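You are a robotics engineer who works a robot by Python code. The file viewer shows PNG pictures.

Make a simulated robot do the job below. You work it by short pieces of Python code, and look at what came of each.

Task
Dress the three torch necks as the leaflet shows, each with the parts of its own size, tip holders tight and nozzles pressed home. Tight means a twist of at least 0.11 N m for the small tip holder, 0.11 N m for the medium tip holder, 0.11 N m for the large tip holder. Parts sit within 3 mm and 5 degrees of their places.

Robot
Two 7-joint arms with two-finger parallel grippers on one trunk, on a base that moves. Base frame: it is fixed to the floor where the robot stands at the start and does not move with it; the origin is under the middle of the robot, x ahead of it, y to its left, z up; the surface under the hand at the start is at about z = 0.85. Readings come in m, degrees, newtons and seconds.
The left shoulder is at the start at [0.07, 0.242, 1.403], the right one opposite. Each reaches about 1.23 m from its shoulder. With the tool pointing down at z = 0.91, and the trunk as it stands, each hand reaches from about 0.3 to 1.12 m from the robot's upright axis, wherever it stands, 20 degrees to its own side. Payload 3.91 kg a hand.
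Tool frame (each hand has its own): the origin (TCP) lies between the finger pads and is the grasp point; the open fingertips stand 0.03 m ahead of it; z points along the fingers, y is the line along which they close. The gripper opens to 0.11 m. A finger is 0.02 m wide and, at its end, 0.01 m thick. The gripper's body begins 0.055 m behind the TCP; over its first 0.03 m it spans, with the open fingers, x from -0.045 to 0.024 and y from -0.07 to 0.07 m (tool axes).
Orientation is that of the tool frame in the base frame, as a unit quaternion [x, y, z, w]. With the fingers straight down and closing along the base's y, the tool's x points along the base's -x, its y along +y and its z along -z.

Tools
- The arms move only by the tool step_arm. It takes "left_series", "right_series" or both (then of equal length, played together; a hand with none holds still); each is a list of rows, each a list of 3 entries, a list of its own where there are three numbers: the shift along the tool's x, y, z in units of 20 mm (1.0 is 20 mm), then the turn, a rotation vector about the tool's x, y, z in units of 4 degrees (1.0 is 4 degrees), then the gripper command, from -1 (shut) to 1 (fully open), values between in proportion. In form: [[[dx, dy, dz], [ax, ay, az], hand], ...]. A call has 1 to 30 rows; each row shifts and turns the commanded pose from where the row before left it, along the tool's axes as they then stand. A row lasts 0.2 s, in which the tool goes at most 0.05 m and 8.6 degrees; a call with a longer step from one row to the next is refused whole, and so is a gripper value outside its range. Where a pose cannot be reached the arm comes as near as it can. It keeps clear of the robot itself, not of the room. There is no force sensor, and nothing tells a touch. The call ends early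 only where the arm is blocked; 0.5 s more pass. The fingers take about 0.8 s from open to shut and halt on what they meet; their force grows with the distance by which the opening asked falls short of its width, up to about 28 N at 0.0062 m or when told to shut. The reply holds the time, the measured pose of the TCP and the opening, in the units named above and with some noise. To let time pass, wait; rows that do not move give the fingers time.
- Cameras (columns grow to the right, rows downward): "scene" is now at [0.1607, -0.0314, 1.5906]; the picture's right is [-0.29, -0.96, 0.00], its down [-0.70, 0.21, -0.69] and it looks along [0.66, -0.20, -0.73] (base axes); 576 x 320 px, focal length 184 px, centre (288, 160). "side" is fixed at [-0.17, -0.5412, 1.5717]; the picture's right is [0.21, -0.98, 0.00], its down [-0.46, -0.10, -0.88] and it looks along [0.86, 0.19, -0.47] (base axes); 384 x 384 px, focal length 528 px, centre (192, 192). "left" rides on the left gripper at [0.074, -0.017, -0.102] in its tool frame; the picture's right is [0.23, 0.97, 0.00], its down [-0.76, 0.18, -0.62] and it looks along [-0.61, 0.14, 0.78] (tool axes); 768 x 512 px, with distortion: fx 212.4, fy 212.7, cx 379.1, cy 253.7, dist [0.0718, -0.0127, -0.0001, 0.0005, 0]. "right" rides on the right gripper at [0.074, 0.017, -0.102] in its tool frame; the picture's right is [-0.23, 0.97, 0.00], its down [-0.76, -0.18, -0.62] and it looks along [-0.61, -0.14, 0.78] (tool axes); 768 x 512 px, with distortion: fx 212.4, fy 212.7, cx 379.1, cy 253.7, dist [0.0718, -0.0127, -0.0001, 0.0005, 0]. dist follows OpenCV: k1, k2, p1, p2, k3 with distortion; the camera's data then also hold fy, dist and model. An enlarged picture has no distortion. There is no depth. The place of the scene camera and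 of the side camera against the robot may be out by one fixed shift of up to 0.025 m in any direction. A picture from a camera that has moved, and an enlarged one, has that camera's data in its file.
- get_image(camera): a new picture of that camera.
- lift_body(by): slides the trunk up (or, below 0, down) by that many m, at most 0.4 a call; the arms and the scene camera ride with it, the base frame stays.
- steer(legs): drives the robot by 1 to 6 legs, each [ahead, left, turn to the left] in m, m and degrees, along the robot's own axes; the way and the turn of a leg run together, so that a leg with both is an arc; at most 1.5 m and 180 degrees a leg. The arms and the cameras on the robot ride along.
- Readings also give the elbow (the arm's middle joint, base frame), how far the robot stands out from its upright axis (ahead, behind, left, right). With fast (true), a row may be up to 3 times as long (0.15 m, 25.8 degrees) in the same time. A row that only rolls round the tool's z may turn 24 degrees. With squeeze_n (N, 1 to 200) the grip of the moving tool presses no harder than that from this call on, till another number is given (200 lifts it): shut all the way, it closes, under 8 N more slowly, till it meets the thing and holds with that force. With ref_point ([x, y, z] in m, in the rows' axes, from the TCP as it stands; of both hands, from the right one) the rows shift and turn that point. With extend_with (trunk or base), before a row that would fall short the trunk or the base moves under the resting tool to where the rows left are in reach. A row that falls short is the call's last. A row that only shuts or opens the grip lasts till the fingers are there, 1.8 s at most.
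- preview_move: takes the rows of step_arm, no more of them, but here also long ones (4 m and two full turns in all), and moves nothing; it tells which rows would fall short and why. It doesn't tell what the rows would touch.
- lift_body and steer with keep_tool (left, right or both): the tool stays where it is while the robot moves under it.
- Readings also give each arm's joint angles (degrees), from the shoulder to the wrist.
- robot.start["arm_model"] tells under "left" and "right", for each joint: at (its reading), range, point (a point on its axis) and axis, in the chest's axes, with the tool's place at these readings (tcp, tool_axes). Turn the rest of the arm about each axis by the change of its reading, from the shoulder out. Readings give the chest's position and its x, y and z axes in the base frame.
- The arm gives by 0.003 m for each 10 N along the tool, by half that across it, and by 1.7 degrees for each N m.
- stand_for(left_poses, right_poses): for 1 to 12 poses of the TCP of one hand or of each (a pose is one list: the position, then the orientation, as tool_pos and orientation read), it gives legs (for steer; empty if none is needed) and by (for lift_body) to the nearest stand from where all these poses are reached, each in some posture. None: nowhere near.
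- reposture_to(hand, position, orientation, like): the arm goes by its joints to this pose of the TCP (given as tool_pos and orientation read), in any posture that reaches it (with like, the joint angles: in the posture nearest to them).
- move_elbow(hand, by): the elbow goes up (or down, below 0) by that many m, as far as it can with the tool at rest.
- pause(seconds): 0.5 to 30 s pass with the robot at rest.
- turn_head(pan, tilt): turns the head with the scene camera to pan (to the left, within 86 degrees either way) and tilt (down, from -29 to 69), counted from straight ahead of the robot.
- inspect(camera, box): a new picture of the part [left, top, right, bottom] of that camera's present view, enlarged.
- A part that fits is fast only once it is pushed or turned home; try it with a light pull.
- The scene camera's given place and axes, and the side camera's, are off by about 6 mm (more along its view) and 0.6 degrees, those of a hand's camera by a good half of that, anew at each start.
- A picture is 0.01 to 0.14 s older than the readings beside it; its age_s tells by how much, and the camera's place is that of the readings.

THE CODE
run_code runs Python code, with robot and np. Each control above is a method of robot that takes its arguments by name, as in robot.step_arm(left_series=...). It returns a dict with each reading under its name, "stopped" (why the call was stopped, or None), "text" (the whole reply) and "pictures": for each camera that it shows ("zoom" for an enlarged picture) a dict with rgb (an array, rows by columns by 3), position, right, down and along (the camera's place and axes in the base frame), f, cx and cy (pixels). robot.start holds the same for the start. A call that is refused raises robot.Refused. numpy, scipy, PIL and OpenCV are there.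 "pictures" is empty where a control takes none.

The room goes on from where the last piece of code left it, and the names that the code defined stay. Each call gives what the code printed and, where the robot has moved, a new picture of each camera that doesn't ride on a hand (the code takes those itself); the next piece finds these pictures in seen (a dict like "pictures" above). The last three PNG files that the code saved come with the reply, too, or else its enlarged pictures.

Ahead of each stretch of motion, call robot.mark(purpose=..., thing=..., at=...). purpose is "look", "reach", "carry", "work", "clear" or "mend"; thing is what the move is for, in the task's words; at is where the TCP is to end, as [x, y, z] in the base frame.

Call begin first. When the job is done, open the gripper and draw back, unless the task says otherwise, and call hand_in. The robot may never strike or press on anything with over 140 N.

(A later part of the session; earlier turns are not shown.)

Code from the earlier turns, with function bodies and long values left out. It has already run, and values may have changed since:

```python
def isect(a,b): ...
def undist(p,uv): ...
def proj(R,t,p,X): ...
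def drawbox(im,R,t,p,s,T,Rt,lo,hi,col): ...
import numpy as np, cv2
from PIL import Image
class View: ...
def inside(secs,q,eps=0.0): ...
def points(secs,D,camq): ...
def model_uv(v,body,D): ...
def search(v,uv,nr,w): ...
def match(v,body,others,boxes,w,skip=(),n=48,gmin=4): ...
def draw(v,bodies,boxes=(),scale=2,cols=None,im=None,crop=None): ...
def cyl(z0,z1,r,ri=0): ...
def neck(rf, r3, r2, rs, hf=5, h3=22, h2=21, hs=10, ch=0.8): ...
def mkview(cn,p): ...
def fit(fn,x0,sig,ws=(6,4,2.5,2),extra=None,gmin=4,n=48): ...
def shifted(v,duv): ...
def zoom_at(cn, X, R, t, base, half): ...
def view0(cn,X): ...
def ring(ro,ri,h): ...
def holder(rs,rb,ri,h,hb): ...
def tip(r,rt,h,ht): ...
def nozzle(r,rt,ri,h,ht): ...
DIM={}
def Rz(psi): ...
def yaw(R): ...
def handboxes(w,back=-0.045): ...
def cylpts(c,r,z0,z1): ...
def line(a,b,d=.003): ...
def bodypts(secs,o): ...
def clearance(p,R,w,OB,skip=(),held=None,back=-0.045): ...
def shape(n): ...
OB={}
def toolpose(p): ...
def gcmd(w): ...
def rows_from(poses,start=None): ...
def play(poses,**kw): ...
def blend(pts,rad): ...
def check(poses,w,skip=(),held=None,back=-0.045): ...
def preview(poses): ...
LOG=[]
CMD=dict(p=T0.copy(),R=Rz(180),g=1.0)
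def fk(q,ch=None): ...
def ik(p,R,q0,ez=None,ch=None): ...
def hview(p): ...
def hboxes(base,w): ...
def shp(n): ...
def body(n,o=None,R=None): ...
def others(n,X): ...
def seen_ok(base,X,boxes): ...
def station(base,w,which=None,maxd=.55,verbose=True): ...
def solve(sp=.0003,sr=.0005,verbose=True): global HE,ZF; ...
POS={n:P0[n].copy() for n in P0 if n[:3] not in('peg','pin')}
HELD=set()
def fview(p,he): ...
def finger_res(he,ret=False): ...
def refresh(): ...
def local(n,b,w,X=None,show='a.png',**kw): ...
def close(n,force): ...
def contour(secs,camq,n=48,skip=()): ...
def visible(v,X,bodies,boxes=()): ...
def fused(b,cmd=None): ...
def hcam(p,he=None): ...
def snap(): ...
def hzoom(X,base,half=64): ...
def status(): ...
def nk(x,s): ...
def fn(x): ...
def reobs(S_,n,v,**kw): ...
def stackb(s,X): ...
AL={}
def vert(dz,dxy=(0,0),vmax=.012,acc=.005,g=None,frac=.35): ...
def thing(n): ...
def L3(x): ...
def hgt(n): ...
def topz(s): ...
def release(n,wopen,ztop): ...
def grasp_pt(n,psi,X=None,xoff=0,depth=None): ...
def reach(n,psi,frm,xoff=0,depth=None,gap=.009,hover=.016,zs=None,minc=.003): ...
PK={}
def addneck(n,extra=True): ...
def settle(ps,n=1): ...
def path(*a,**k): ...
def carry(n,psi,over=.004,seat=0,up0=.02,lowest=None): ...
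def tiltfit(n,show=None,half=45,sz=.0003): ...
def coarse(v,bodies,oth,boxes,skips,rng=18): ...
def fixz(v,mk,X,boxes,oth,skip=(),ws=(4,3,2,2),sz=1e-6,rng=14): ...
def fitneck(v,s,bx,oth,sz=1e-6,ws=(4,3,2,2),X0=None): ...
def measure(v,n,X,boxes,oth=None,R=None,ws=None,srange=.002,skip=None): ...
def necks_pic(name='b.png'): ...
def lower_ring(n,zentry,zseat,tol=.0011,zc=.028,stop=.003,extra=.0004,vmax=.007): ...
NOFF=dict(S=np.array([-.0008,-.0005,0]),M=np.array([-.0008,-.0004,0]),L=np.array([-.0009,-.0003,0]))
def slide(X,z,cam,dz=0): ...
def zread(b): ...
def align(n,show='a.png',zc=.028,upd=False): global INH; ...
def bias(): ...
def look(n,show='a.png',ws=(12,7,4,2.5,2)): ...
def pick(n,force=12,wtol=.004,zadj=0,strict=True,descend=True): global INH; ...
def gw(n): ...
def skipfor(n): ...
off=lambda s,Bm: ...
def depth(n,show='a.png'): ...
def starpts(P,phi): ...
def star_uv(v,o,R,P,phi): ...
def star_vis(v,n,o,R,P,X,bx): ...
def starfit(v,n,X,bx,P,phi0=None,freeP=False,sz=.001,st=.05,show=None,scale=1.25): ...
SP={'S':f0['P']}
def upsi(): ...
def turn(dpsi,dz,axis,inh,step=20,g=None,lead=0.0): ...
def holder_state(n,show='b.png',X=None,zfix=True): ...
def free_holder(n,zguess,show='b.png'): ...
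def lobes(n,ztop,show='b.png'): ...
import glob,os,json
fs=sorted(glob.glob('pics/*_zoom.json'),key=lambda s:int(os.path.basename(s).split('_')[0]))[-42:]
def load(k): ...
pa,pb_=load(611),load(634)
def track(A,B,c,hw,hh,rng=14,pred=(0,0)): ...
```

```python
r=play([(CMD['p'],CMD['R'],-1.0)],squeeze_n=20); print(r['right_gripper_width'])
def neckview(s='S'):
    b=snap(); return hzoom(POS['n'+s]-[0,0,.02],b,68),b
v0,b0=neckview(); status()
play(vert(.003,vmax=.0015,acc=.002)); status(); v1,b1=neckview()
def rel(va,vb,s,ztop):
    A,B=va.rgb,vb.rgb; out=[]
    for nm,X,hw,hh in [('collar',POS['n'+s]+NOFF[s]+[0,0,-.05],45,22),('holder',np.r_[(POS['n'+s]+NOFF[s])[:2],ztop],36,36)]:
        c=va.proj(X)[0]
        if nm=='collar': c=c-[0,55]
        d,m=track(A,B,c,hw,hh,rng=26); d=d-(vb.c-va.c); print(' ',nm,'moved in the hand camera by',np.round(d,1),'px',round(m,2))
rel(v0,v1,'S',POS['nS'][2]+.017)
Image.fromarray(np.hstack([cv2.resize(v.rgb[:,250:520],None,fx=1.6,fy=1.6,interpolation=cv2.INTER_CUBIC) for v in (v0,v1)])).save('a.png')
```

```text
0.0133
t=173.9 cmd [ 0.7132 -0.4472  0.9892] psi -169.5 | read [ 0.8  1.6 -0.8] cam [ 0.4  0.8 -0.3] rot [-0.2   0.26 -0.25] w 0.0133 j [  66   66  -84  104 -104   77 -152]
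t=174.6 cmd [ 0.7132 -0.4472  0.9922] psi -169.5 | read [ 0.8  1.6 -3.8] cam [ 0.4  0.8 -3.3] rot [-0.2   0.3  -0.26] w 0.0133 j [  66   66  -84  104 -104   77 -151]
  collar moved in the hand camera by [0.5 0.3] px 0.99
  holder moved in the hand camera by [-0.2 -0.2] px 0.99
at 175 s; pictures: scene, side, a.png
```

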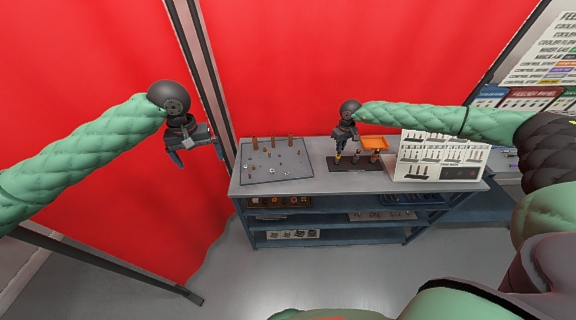

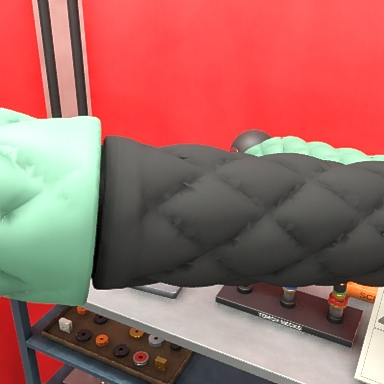

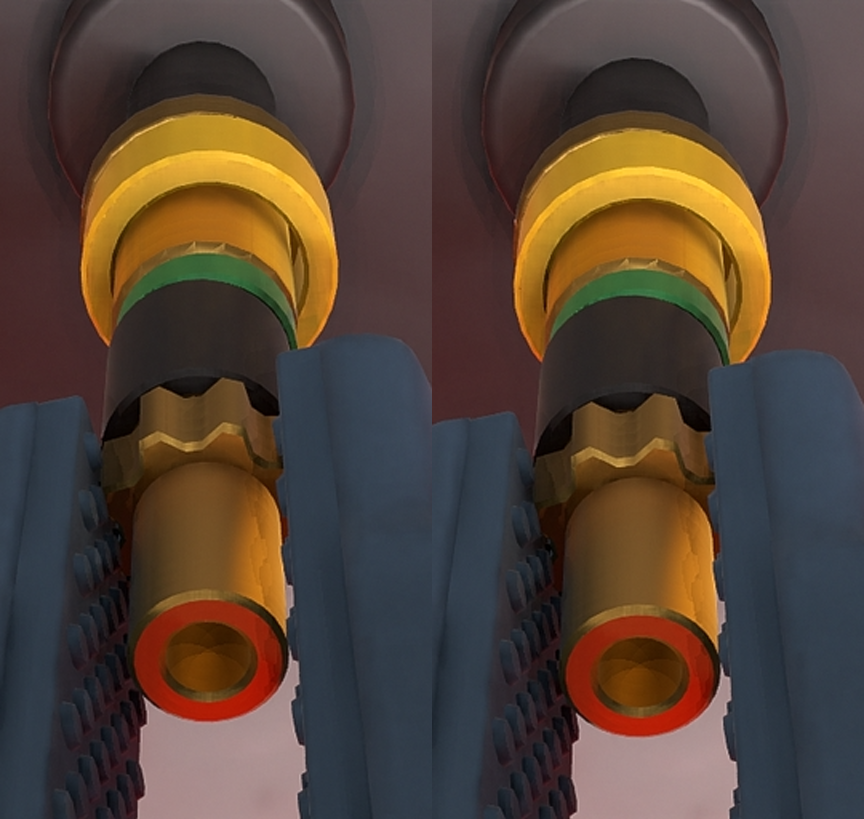

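```python
INH=np.array([.0003,0,.0068]); zt=POS['nS'][2]-.0083+hgt('hoS'); AX=(POS['nS']+[-.0006,-.0005,0])[:2]
play(turn(-157.5,-.0003,AX,INH[:2],step=18,lead=-.003)); f=lobes('hoS',zt)
if abs((f['phi']-yaw(CMD['R']))%45-18)<2.5 and abs(CMD['r']['right_gripper_width']-.0134)<.0003:
    play(turn(-157.5,-.0003,AX,INH[:2],step=18)); f=lobes('hoS',zt-.0003)
```

```text
t=177.2 cmd [ 0.7128 -0.4474  0.9889] psi 33.0 | read [1.8 0.4 0.5] cam [-0.1  0.4 -0.4] rot [-0.01  0.46 -0.47] w 0.0133 j [  60   66  -77  104 -105   80    6]
 lobes: base 5.2, against hand 17.7 top in tool [ 0.08 -0.22  6.7 ] (0.6, 0.56) (52, 82)
t=179.8 cmd [ 0.7133 -0.447   0.9886] psi -124.5 | read [-0.3 -0.3  0.3] cam [1.3 0.9 0.4] rot [ 0.49  0.23 -0.63] w 0.0133 j [  54   65  -68  104 -107   82  162]
 lobes: base 27.6, against hand 17.7 top in tool [0.13 0.08 6.7 ] (0.87, 0.67) (50, 83)
at 180 s; pictures: scene, side, b.png
```

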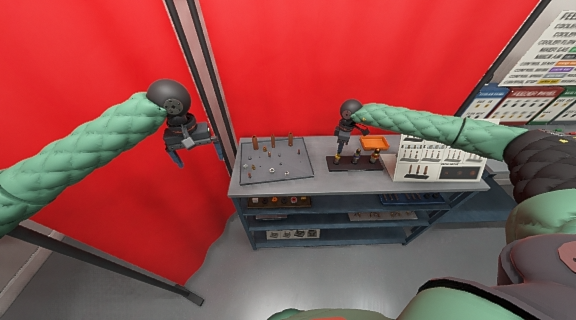

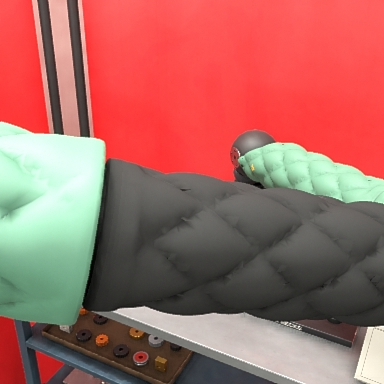

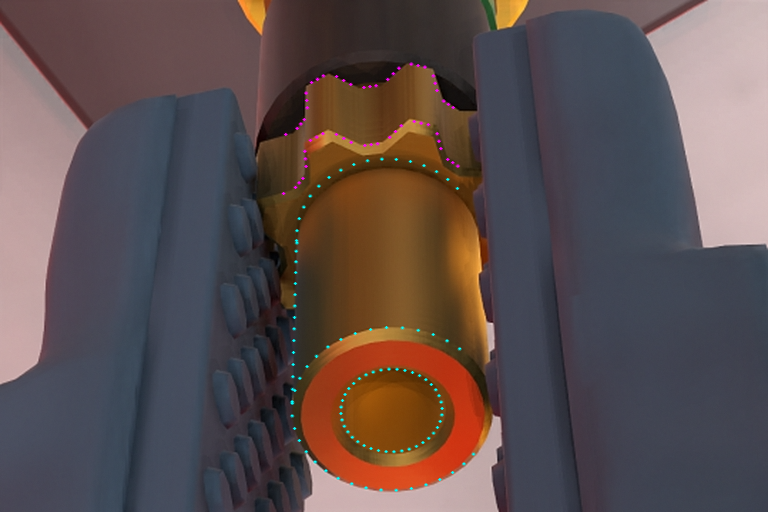

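```python
def following(f,w0): 
    a=(f['phi']-yaw(toolpose(snap())[1]))%45; return abs(a-LOBE)<2.5 and abs(CMD['r']['right_gripper_width']-w0)<.0003
LOBE=17.8
play([(CMD['p'],CMD['R'],gcmd(.022))])
target=[a for a in (f['phi']-LOBE+45*np.arange(8)) if 160<a<=205][0]
play(turn(target-upsi(),0,AX,np.zeros(2),step=23)); zt=POS['nS'][2]-.0089+hgt('hoS')
f2=free_holder('hoS',zt,show='a.png')
r=play([(CMD['p'],CMD['R'],-1.0)],squeeze_n=20); w0=r['right_gripper_width']; print(w0)
for k in range(2):
    play(turn(-157.5,-.00035,AX,np.array([.0002,0]),step=18)); zt-=.00035; f=lobes('hoS',zt)
    if not following(f,w0): print('not following'); break
```

```text
t=184.4 cmd [ 0.7131 -0.4472  0.9886] psi -170.2 | read [ 1.1 -0.1 -0.3] cam [ 2.1 -1.2 -0.3] rot [ 0.13  0.2  -0.07] w 0.0223 j [  67   66  -85  104 -103   77 -151]
 neck-POS [-1.    0.16  0.54] | holder bottom over stud top -9.1 lobes base 27.4 (0.87, 0.83) (63, 101)
0.0132
t=187.9 cmd [ 0.7129 -0.4473  0.9882] psi 32.3 | read [-0.8  0.1 -1.1] cam [ 0.3 -0.9 -1.5] rot [ 0.03  0.33 -0.74] w 0.0132 j [  61   66  -78  104 -105   79    7]
 lobes: base 4.1, against hand 17.6 top in tool [ 0.75 -0.22  7.  ] (0.74, 0.63) (53, 89)
t=190.4 cmd [ 0.7132 -0.4471  0.9879] psi -125.2 | read [ 0.8 -0.   0.6] cam [ 1.8  2.1 -0.5] rot [ 0.12  0.14 -0.59] w 0.0132 j [  53   64  -67  104 -107   83  163]
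 lobes: base 27.1, against hand 17.9 top in tool [ 0.74 -0.    7.  ] (0.97, 0.61) (52, 92)
at 190 s; pictures: scene, side, a.png, b.png
```

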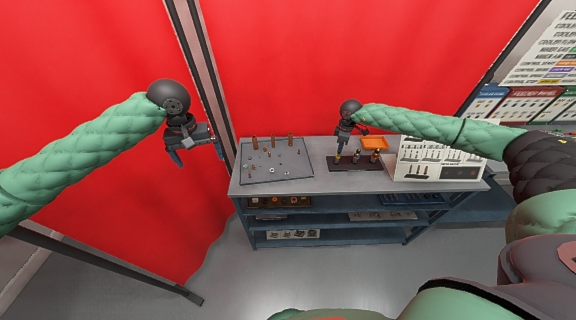

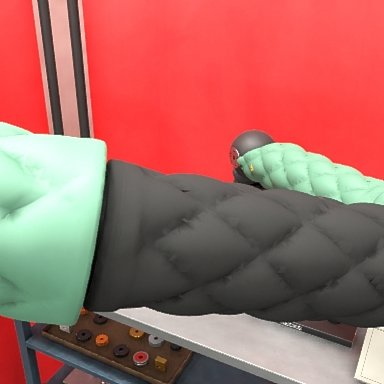

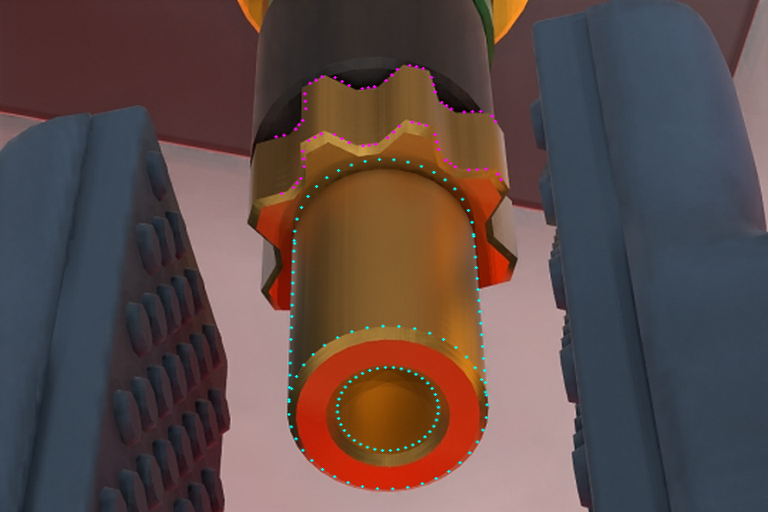

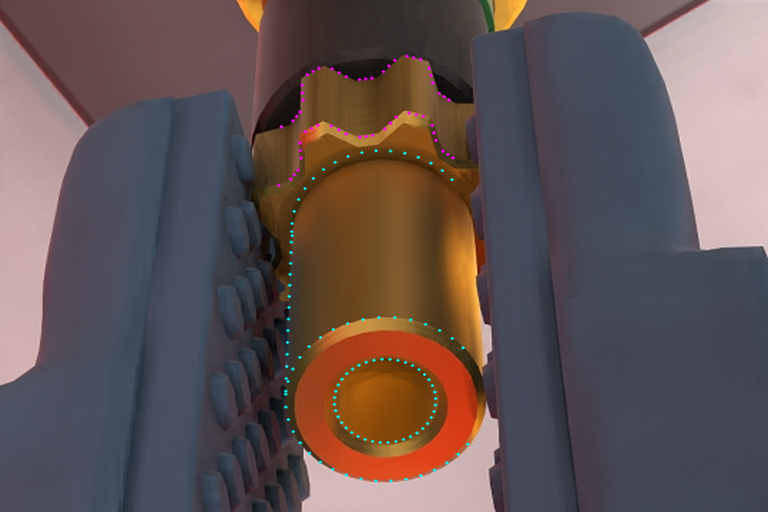

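```python
play([(CMD['p'],CMD['R'],gcmd(.022))])
target=[a for a in (f['phi']-LOBE+45*np.arange(8)) if 160<a<=205][0]
play(turn(target-upsi(),0,AX,np.zeros(2),step=23)); zt=POS['nS'][2]-.0097+hgt('hoS')
f2=free_holder('hoS',zt,show='a.png')
r=play([(CMD['p'],CMD['R'],-1.0)],squeeze_n=20); w0=r['right_gripper_width']; print(w0)
for a in (112.5,101.25,101.25):
    play(turn(-a,-.0002,AX,np.array([.0002,0]),step=15)); zt-=.0002; f=lobes('hoS',zt)
    if not following(f,w0): print('not following'); break
```

```text
t=194.5 cmd [ 0.7131 -0.4472  0.9879] psi -170.7 | read [1.7 0.2 1.6] cam [1.7 0.7 1.3] rot [ 0.14 -0.27 -0.18] w 0.0225 j [  66   66  -84  104 -104   77 -150]
 neck-POS [-0.57 -0.56 -0.53] | holder bottom over stud top -10.0 lobes base 26.6 (0.62, 0.56) (61, 122)
0.0135
t=197.8 cmd [ 0.713  -0.4474  0.9877] psi 76.8 | read [1.8 0.2 1.7] cam [1.7 0.6 1.2] rot [-0.22  0.33 -0.29] w 0.0135 j [  62   66  -79  104 -105   79  -38]
 lobes: base 3.6, against hand 17.1 top in tool [ 0.73 -0.07  7.1 ] (0.63, 0.67) (55, 102)
t=200.0 cmd [ 0.7129 -0.4472  0.9875] psi -24.5 | read [1.6 0.4 2.1] cam [2.  0.  1.1] rot [-0.05  0.15 -0.49] w 0.0137 j [  58   65  -73  104 -106   81   63]
 lobes: base 30.8, against hand 10.7 top in tool [-0.41  0.12  7.1 ] (0.56, 0.86) (54, 97)
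not following
at 200 s; pictures: scene, side, a.png, b.png
```

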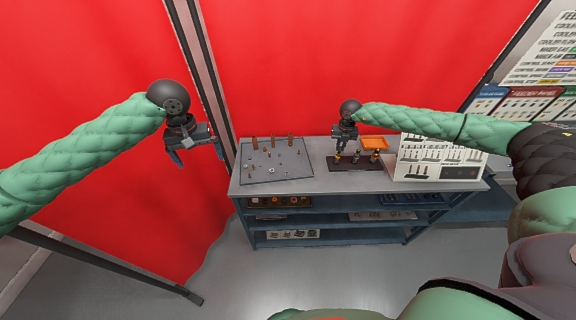

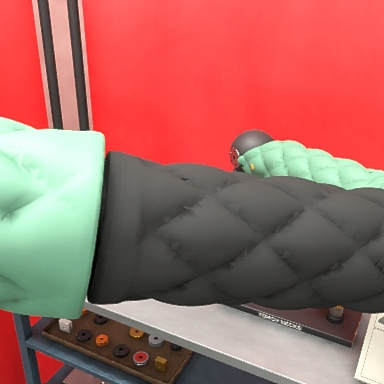

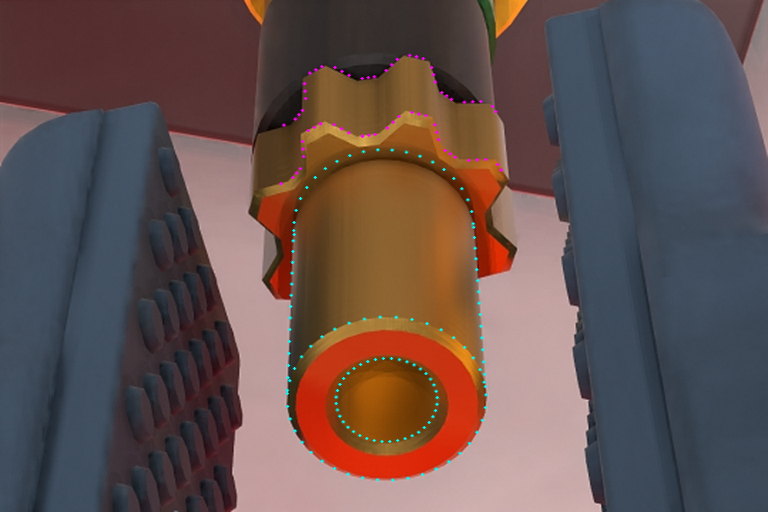

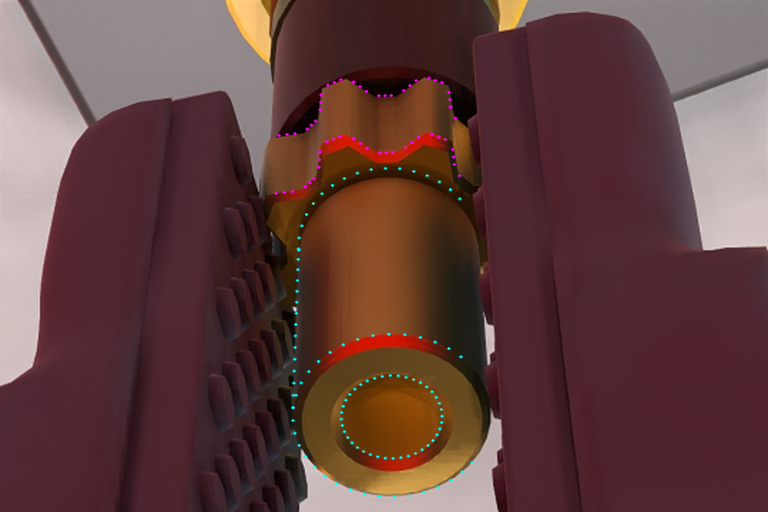

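```python
play(turn(-30,0,AX,np.array([.0,0]),step=6),squeeze_n=200); f=lobes('hoS',zt)
```

```text
t=201.6 cmd [ 0.7131 -0.4472  0.9875] psi -54.5 | read [ 1.1 -0.1  2.1] cam [ 1.2 -0.8  1.4] rot [0.11 0.31 0.1 ] w 0.0138 j [  57   65  -72  104 -106   81   92]
 lobes: base 20.3, against hand 29.7 top in tool [-0.48  0.16  7.1 ] (0.55, 0.66) (50, 102)
at 202 s; pictures: scene, side, b.png
```

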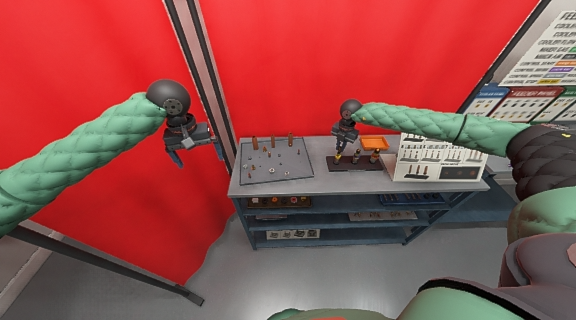

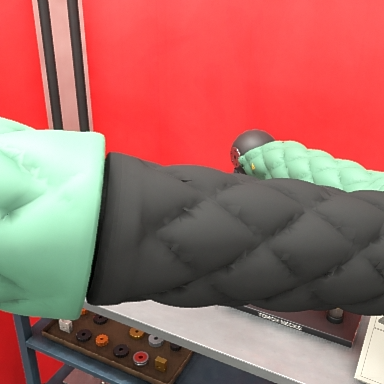

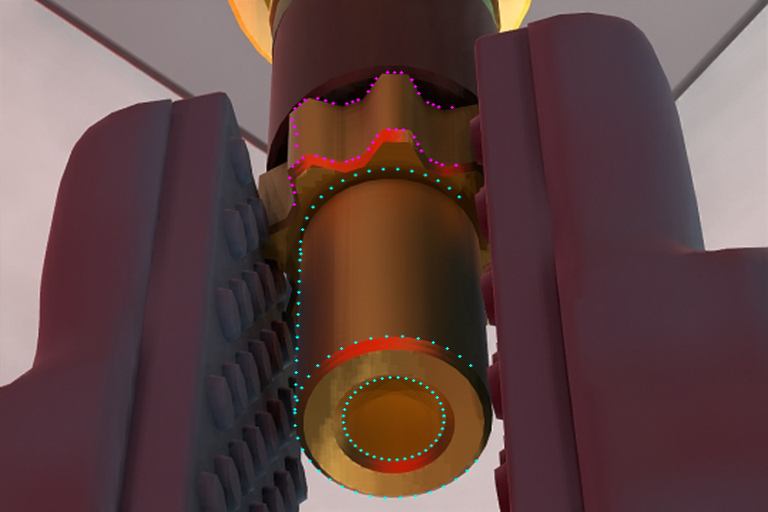

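```python
release('hoS',.024,POS['nS'][2]-.010+hgt('hoS'))
print([(a,clearance(grasp_pt('hoM',a),Rz(a),gw('hoM')+.010,OB,skip=('hoM',))[:2]) for a in range(45,135,15)])
b=reach('hoM',80,'S',hover=.014,gap=.010)
v=hzoom(POS['hoM']-[0,0,.012],b,40)
f0=starfit(v,'hoM',PK['Y'],hboxes(b,.024),[10.1,8.1,6,16,25.3,7.3],freeP=True,sz=1e-6,st=1e-6,show='a.png',scale=1.25); print(f0); SP['M']=f0['P']
necks_pic('b.png')
```

```text
[(45, (np.float64(0.0103), 'pinL')), (60, (np.float64(0.0143), 'pinL')), (75, (np.float64(0.0195), 'pinL')), (90, (np.float64(0.0172), 'whM')), (105, (np.float64(0.012), 'whM')), (120, (np.float64(0.0074), 'whM'))]
reach hoM rows 23 zs 1.029 clear (np.float64(0.0122), 'hoS', 0, 0) (np.float64(0.0034), 'hoS', 2, 0) at grasp (np.float64(0.0196), 'whM', 0) every row is in reach
t=207.6 cmd [ 0.8081 -0.0251  0.9232] psi 80.0 | read [3.5 0.1 1.6] cam [ 3.8 -0.8  0.7] rot [-0.15 -0.09 -0.48] w 0.024 j [  67   25  -87   86 -111   81  -18]
  hoM seen-POS [-3.27 -0.12 -0.74] free z -0.62 in tool [-0.61 -3.28 44.74] {'n': 122, 'med': 0.36, 'inl': 0.93}
{'o': array([ 0.8049, -0.0253,  0.8785]), 'R': array([[ 1., -0.,  0.],
       [-0.,  1.,  0.],
       [-0., -0.,  1.]]), 'phi': np.float64(2.405120463754212), 'P': array([10.1614,  7.9405,  5.9163, 22.935 , 24.8783,  6.9924]), 'tilt': array([-0.,  0.]), 'n': (60, 122), 'med': (0.19, 0.29)}
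at 208 s; pictures: scene, side, a.png, b.png
```

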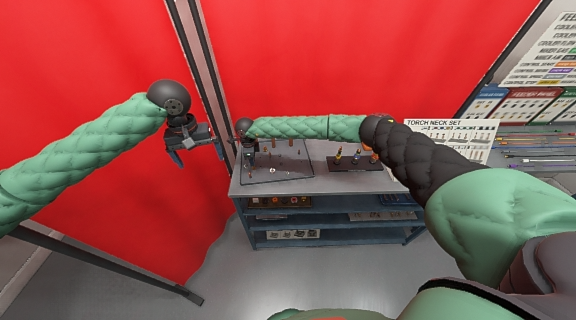

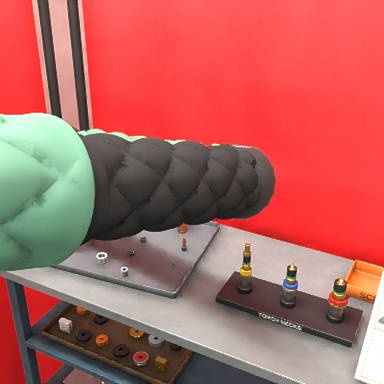

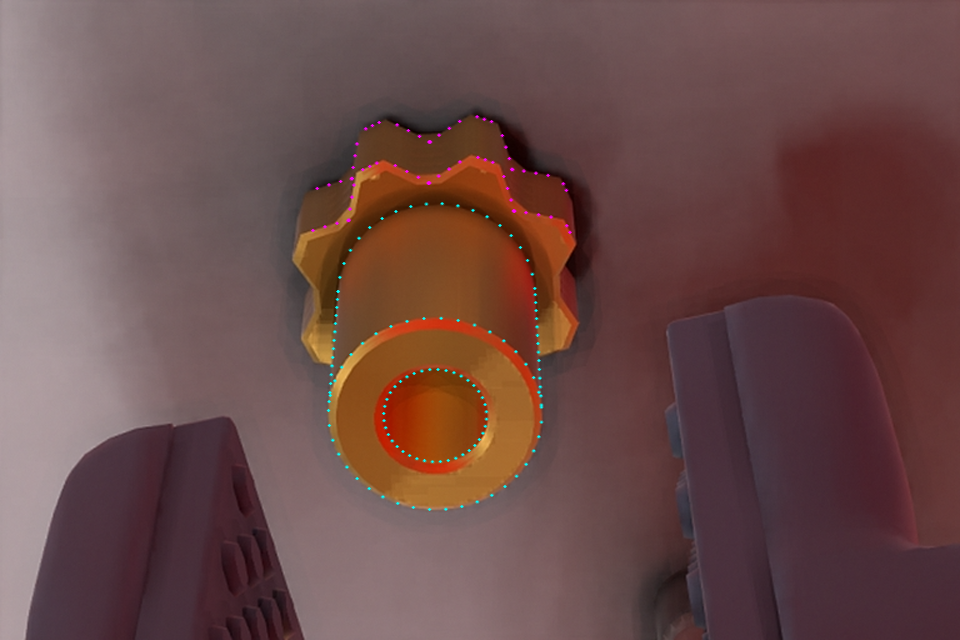

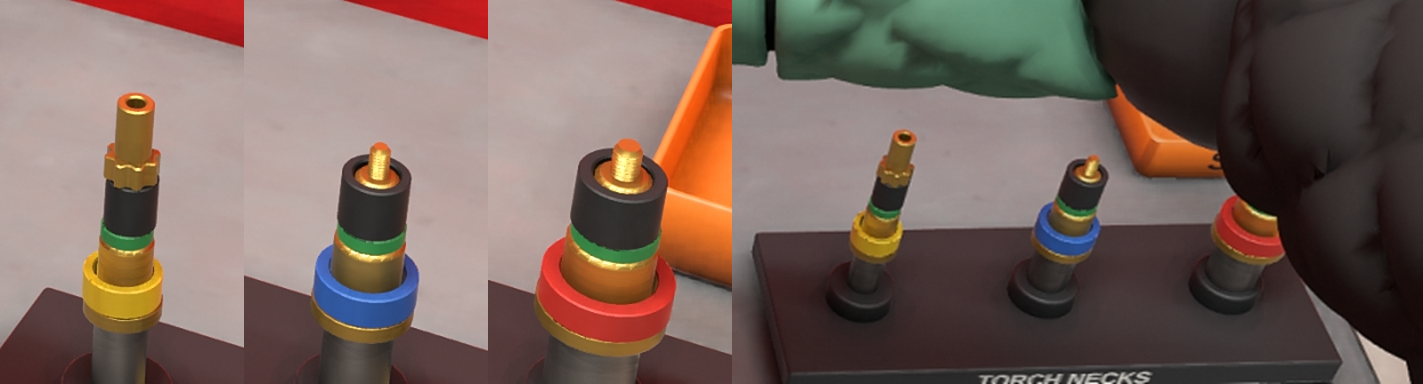

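```python
for (q,R_,g),r in LOG[::7]+LOG[-3:]:
    print(r['clock'],np.round((np.array(r['right_tool_pos'])-q)*1e3,1),r['robot x, y, heading'],r['chest position'],r['chest axes'][2][:2])
```

```text
11.8 [-0.3 -1.7 -0.2] [0.0013, 0.0018, -0.2] [0.012, -0.0007, 1.3993] [0.0082, -0.0006]
25.2 [ 0.5 -0.3  0.2] [0.0013, 0.0018, -0.2] [0.011, -0.0008, 1.4022] [0.0083, -0.0006]
36.2 [-0.7  0.1 -0.3] [0.0013, 0.0018, -0.2] [0.0108, -0.004, 1.4003] [0.0084, -0.0022]
50.1 [ 0.6 -2.2 -0.4] [0.0013, 0.0018, -0.2] [0.0109, -0.0037, 1.4039] [0.008, -0.0026]
61.7 [-0.3 -0.5 -0.2] [0.0013, 0.0018, -0.2] [0.0123, -0.0024, 1.4032] [0.0087, -0.0018]
75.4 [ 1.3  0.  -0.6] [0.0013, 0.0018, -0.2] [0.0117, -0.0025, 1.4058] [0.0083, -0.0022]
90.5 [ 0.4 -0.  -0.9] [0.0013, 0.0018, -0.2] [0.0109, -0.0039, 1.4032] [0.008, -0.0026]
105.8 [ 0.9 -0.1 -1. ] [0.0013, 0.0018, -0.2] [0.0114, -0.0026, 1.4029] [0.0088, -0.0018]
115.9 [ 0.9 -0.6 -1. ] [0.0013, 0.0018, -0.2] [0.012, 0.0011, 1.3997] [0.0085, 0.0007]
130.2 [ 0.1  1.2 -2.2] [0.0013, 0.0018, -0.2] [0.0117, -0.0002, 1.403] [0.0086, -0.0007]
143.5 [-0.   0.2  0.5] [0.0013, 0.0018, -0.2] [0.012, -0.002, 1.4038] [0.0089, -0.0007]
156.1 [ 0.1 -0.4  1.7] [0.0013, 0.0018, -0.2] [0.0116, -0.0016, 1.4022] [0.0078, -0.0016]
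169.3 [1.4 0.6 1.8] [0.0014, 0.0018, -0.2] [0.0126, -0.0028, 1.4004] [0.0086, -0.0017]
184.4 [ 1.1 -0.1 -0.3] [0.0013, 0.0018, -0.2] [0.0119, -0.0018, 1.4045] [0.0086, -0.0018]
197.8 [1.8 0.2 1.7] [0.0013, 0.0018, -0.2] [0.0121, -0.0037, 1.4024] [0.0085, -0.0019]
201.6 [ 1.1 -0.1  2.1] [0.0013, 0.0018, -0.2] [0.0121, -0.0038, 1.4028] [0.0085, -0.002]
202.1 [1.8 0.8 2.2] [0.0013, 0.0018, -0.2] [0.0124, -0.0034, 1.4028] [0.0087, -0.0017]
207.6 [3.5 0.1 1.6] [0.0013, 0.0018, -0.2] [0.0122, 0.0003, 1.4034] [0.009, 0.0006]
at 208 s; pictures: none, as the robot has not moved
```

```python
gp=grasp_pt('hoM',80,PK['Y']*[1,1,0]+[.0005,0,POS['hoM'][2]-.0005],0,23.0)
print(clearance(gp+[.0033,0,0],Rz(80),.029,OB,skip=('hoM',)))
play(vert(gp[2]-CMD['p'][2],(gp-CMD['p'])[:2],vmax=.012,acc=.005,frac=.35,g=gcmd(.029)))
POS['hoM']=np.r_[gp[:2],POS['hoM'][2]]; b=look('hoM',ws=(12,4,2,2))
```

```text
(np.float64(0.0185), 'tiM', 3)
t=209.3 cmd [ 0.8054 -0.0253  0.8857] psi 80.0 | read [1.6 0.2 2.8] cam [ 2.6 -1.3  2.6] rot [-0.2  -0.03 -0.2 ] w 0.0286 j [  65   25  -88   84 -112   79  -19]
  hoM seen-POS [ 0.25  0.26 -1.66] free z -1.29 in tool [0.32 0.19 8.16] {'n': 124, 'med': 0.3, 'inl': 0.98}
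at 209 s; pictures: scene, side, a.png
```

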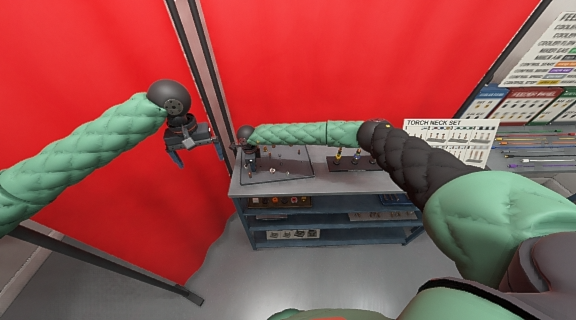

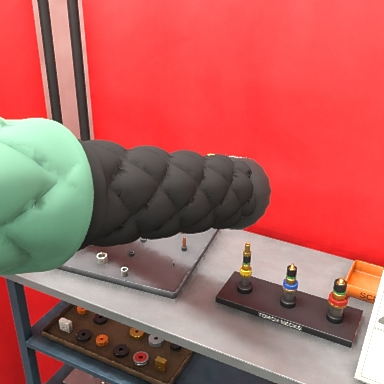

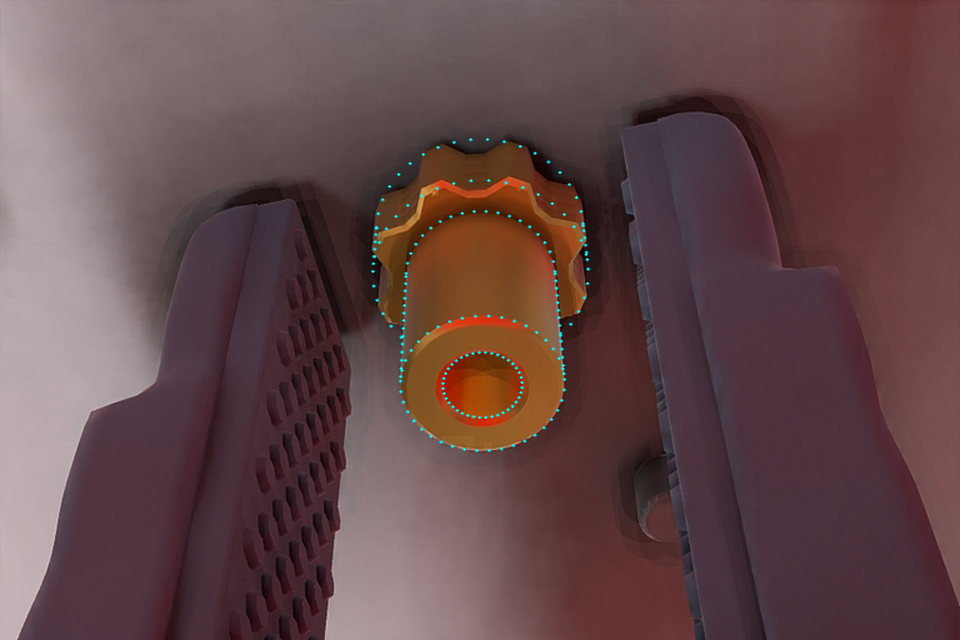

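```python
reb=np.array([.0018,-.0002,.0016]); INH=(PK['Y']-PK['T'])@PK['R']; INH[1]=0; INH[2]-=.0014
CMD['p']=CMD['p']+reb
r=play([(CMD['p']-[0,0,.0014],CMD['R'],CMD['g']),(CMD['p']-[0,0,.0014],CMD['R'],-1.0)],squeeze_n=18); print(r['right_gripper_width']); HELD.add('hoM'); refresh()
assert .015<r['right_gripper_width']<.021
def gw(n): return 2*(DIM[n][1] if n=='hoM' else DIM[n][0])*1e-3
carry('hoM',190,over=.0035,seat=POS['nM'][2]-.009,up0=.03); d=align('hoM',upd=True); f=holder_state('hoM'); print(CMD['r']['text'].split('right joints allow')[1].split('\n')[0])
```

```text
0.0168
carry hoM rows 21 zs 1.030 (np.float64(0.0179), 'hoS', 7, 13) (np.float64(0.0035), 'nM', 7, 17) every row is in reach
t=215.6 cmd [ 0.6888 -0.5385  1.0002] psi -170.0 | read [0.  0.2 0.1] cam [ 0.3 -0.2  1.1] rot [ 0.04 -0.21 -0.54] w 0.0167 j [  72   73  -90  103 -100   73 -158]
 part in tool [ 0.18 -0.08  6.58] free [ 0.4  -0.01  6.3 ] {'n': 105, 'med': 0.38, 'inl': 0.81} 
 neck-POS [ 0.44 -0.44 -0.35] free z -0.3 read -0.59 {'n': 139, 'med': 0.41, 'inl': 0.83}
 OFFSET [ 0.84 -0.35] (tool) [-0.77 -0.49] bottom over stud top 4.0
 lobes: base 25.9, against hand 16.4 top in tool [ 0.21 -0.07  6.58] tilt [-0.   0.2] (0.34, 0.58) (43, 104)
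 a turn about the tool's z of: [330.0, -10.0]
at 216 s; pictures: scene, side, a.png, b.png
```

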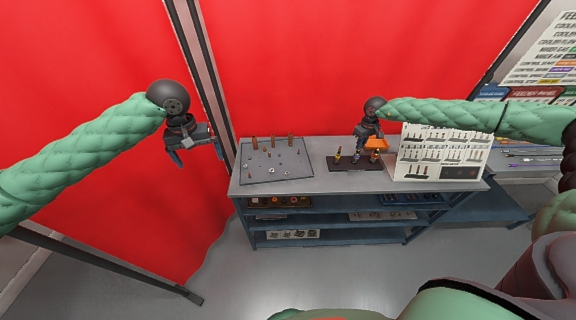

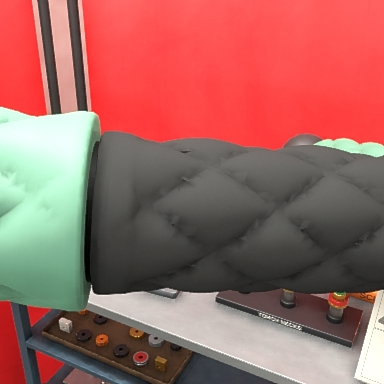

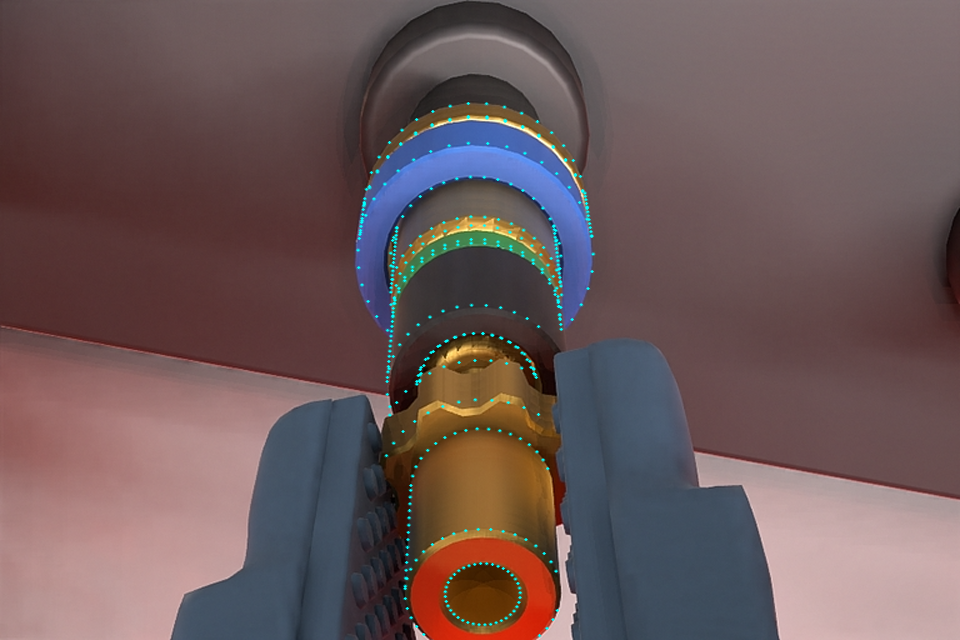

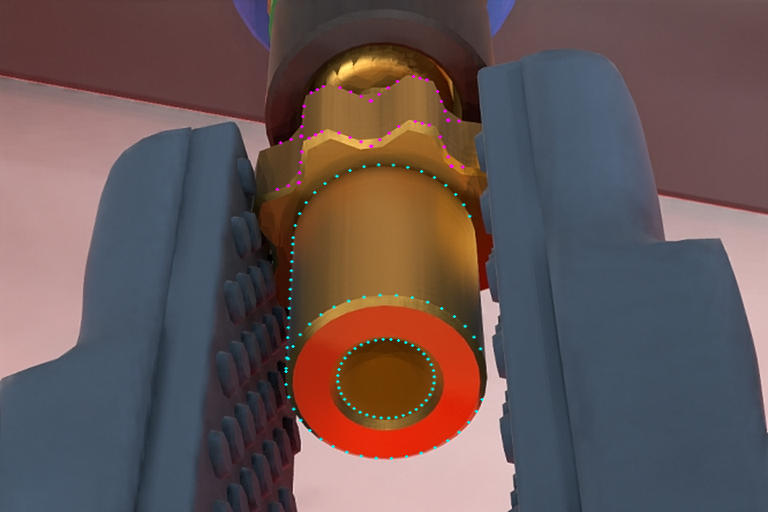

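```python
def put_on(n,zdeep,near=.0013):
    s=n[-1]; B=[bias()]; zb=AL['Y'][2]-hgt(n)
    play(vert(POS['n'+s][2]+B[0][2]*.5+near-zb,off(s,.8*B[0]+.2*NOFF[s]),frac=.8)); status(); align(n,show=None); B.append(bias())
    d=off(s,.4*B[0]+.6*B[1]); print('go',d*1e3); assert np.linalg.norm(d)<.0009
    Bm=.4*B[0]+.6*B[1]; zb=AL['Y'][2]-hgt(n)
    play(vert(POS['n'+s][2]+Bm[2]*.7+zdeep-zb,d,vmax=.0025,acc=.002,frac=.12)); status(); NOFF[s]=np.r_[Bm[:2],0]
put_on('hoM',-.0065); depth('hoM'); f=holder_state('hoM')
```

```text
t=216.4 cmd [ 0.6894 -0.5388  0.9976] psi -170.0 | read [-0.1  0.4 -0.3] cam [2.3 0.9 0.1] rot [ 0.08 -0.17 -0.46] w 0.0167 j [  72   73  -90  103 -100   73 -159]
 part in tool [ 0.21 -0.05  6.58] free [ 0.39 -0.    6.32] {'n': 105, 'med': 0.36, 'inl': 0.86} 
 neck-POS [ 0.05 -0.81 -0.12] free z -0.26 read 0.13 {'n': 135, 'med': 0.42, 'inl': 0.81}
 OFFSET [-0.15 -0.49] (tool) [ 0.23 -0.45] bottom over stud top 1.2
go [ 0.0067 -0.3362]
t=217.4 cmd [ 0.6894 -0.5391  0.9899] psi -170.0 | read [1.  0.4 2.6] cam [0.6 1.3 2.1] rot [ 0.11 -0.19 -0.47] w 0.0168 j [  71   73  -91  102 -100   72 -159]
 part in tool [0.6  0.02 6.58] free [0.57 0.01 6.62] {'n': 105, 'med': 0.39, 'inl': 0.79} 
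 neck-POS [ 0.28 -0.63 -1.78] free z -1.8 read -2.35 {'n': 111, 'med': 0.37, 'inl': 0.83}
 OFFSET [0.47 0.02] (tool) [-0.47 -0.05] bottom over stud top -4.9
 coaxial depth -5.9, commanded -6.6
 lobes: base 26.1, against hand 16.6 top in tool [ 0.57 -0.01  6.58] tilt [0.1 0.1] (0.21, 0.47) (48, 107)
at 217 s; pictures: scene, side, a.png, b.png
```

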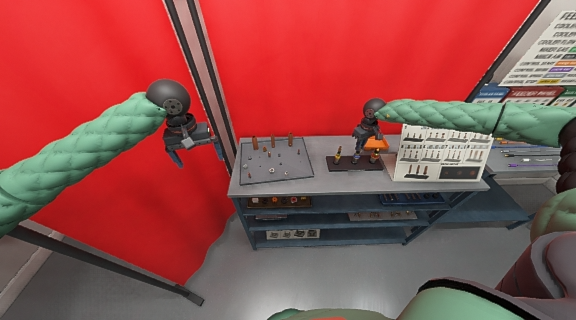

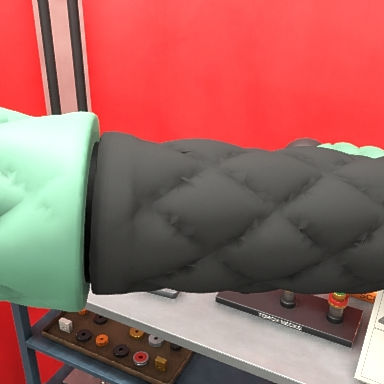

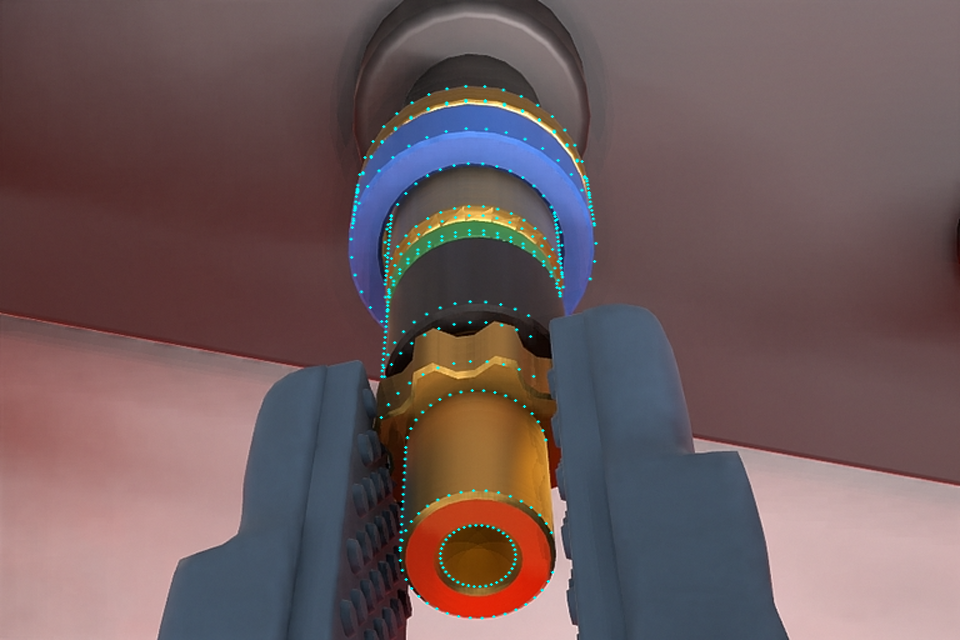

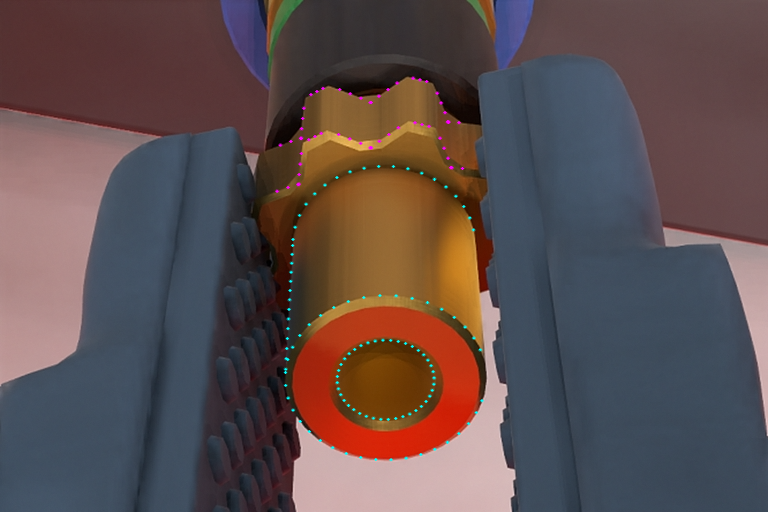

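```python
robot.mark(purpose='work',thing='medium tip holder, screwed tight',at=L3(CMD['p']+[0,0,-.003]))
n='hoM'; AX=(POS['nM']+NOFF['M'])[:2]; LOBE=16.6; INH=np.array([.0004,0,.0066])
def regrip(n,f,wopen,dep,lo,hi,grip=.0066,force=20,show='a.png'):
    s=n[-1]; play([(CMD['p'],CMD['R'],gcmd(wopen))])
    target=[a for a in (f['phi']-LOBE+45*np.arange(-4,9)) if lo<a<=hi][-1]; zt=POS['n'+s][2]+dep+hgt(n)
    play(turn(target-upsi(),zt+grip-CMD['p'][2],AX,np.zeros(2),step=23)); f2=free_holder(n,zt,show=show)
    r=play([(CMD['p'],CMD['R'],-1.0)],squeeze_n=force); return f2,r['right_gripper_width'],(f2['ztop']-hgt(n)-f2['N'][2])
play(turn(-315,-.0003,AX,INH[:2],step=22)); f=lobes(n,POS['nM'][2]-.0064+hgt(n)); assert following(f,.0168)
f2,w0,dep=regrip(n,f,.027,-.0066,150,195)
play(turn(-315,-.0009,AX,np.array([.0002,0]),step=22)); f=lobes(n,POS['nM'][2]+dep-.0009+hgt(n)); assert following(f,w0)
f2,w0,dep=regrip(n,f,.027,dep-.0009,150,195)
```

```text
t=221.2 cmd [ 0.6895 -0.5389  0.9896] psi -125.0 | read [-0.4 -0.   2.5] cam [0.6 1.5 0.7] rot [ 0.04  0.14 -0.43] w 0.0167 j [  65   73  -84  102 -101   75  156]
 lobes: base 27.0, against hand 17.4 top in tool [0.72 0.11 6.03] (0.16, 0.48) (51, 101)
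t=225.4 cmd [ 0.6892 -0.5392  0.9899] psi -169.6 | read [ 0.6 -1.9  1.2] cam [ 0.5 -0.6 -1.3] rot [ 0.04  0.09 -0.12] w 0.0267 j [  73   73  -93  102 -100   72 -160]
 neck-POS [0.04 0.09 0.2 ] | holder bottom over stud top -6.2 lobes base 29.0 (0.7, 0.59) (33, 95)
t=229.8 cmd [ 0.6894 -0.539   0.989 ] psi -124.6 | read [ 0.5  1.6 -1. ] cam [ 0.9  1.4 -0.2] rot [ 0.06  0.07 -0.48] w 0.0168 j [  65   73  -83  102 -102   75  156]
 lobes: base 27.0, against hand 17.1 top in tool [ 0.38 -0.14  6.2 ] (0.5, 0.53) (45, 84)
t=234.4 cmd [ 0.6892 -0.5392  0.9894] psi -169.6 | read [ 0.6 -0.8 -1.4] cam [ 0.8  1.  -1. ] rot [ 0.21  0.12 -0.29] w 0.0266 j [  72   73  -92  102 -100   72 -159]
 neck-POS [-0.16 -0.71  0.72] | holder bottom over stud top -7.3 lobes base 27.2 (0.52, 0.78) (57, 90)
at 235 s; pictures: scene, side, b.png, a.png
```

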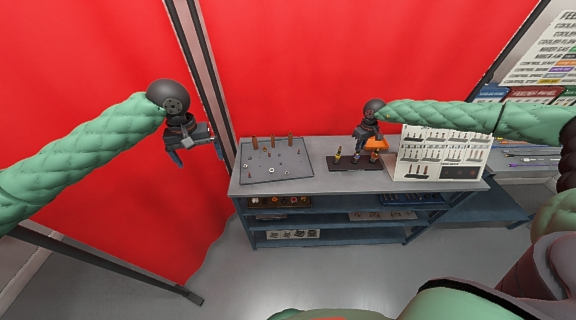

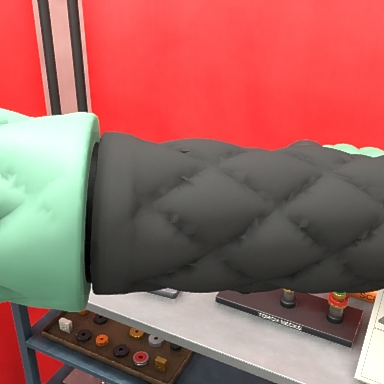

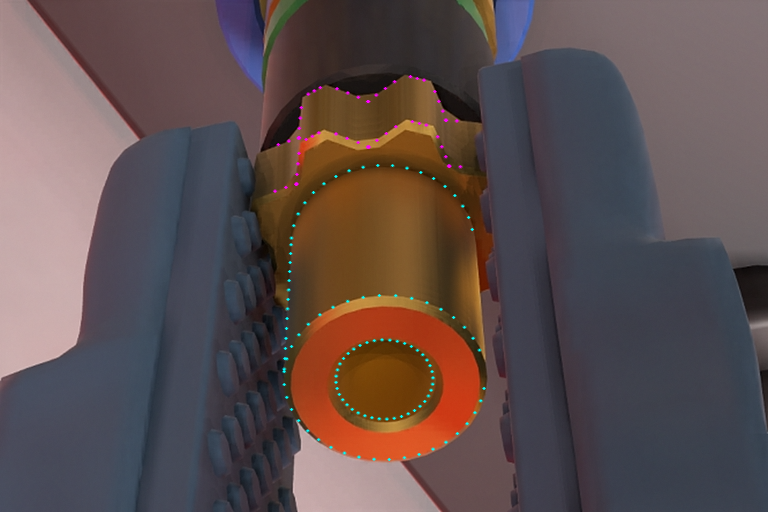

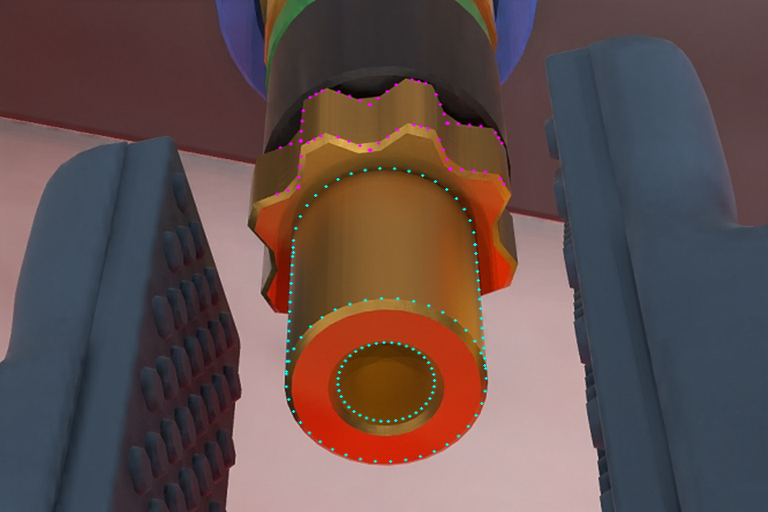

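```python
play(turn(-315,-.0009,AX,np.array([.0002,0]),step=22)); f=lobes(n,POS['nM'][2]+dep-.0009+hgt(n)); assert following(f,w0)
f2,w0,dep=regrip(n,f,.027,dep-.0009,150,195)
for k in (1,2):
    play(turn(-157.5,-.00045,AX,np.array([.0002,0]),step=20)); f=lobes(n,POS['nM'][2]+dep-.00045*k+hgt(n))
    if not following(f,w0): print('not following'); break
else: f2,w0,dep=regrip(n,f,.027,dep-.0009,150,195)
```

```text
t=238.9 cmd [ 0.6894 -0.539   0.9885] psi -124.6 | read [-1.  -0.8 -0.8] cam [-0.2  0.2 -1.1] rot [ 0.32  0.18 -0.85] w 0.017 j [  66   73  -84  102 -101   74  156]
 lobes: base 26.7, against hand 17.2 top in tool [-1.15 -0.22  6.77] (0.65, 0.52) (44, 84)
t=243.1 cmd [ 0.6892 -0.5392  0.9884] psi -169.9 | read [ 1.4  0.3 -0.8] cam [ 0.2 -0.5 -2.2] rot [ 0.32  0.13 -0.29] w 0.0268 j [  73   73  -93  102  -99   72 -159]
 neck-POS [ 0.34 -0.77  1.26] | holder bottom over stud top -7.7 lobes base 23.4 (0.65, 0.53) (28, 92)
t=246.5 cmd [ 0.6891 -0.5393  0.9879] psi 32.6 | read [ 1.2  0.2 -0.8] cam [-0.2 -0.  -0.8] rot [ 0.08  0.08 -0.58] w 0.0168 j [  69   73  -89  102 -100   73   -2]
 lobes: base 0.6, against hand 13.5 top in tool [-0.85 -0.47  6.11] (0.89, 0.52) (30, 92)
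not following
at 246 s; pictures: scene, side, a.png, b.png
```

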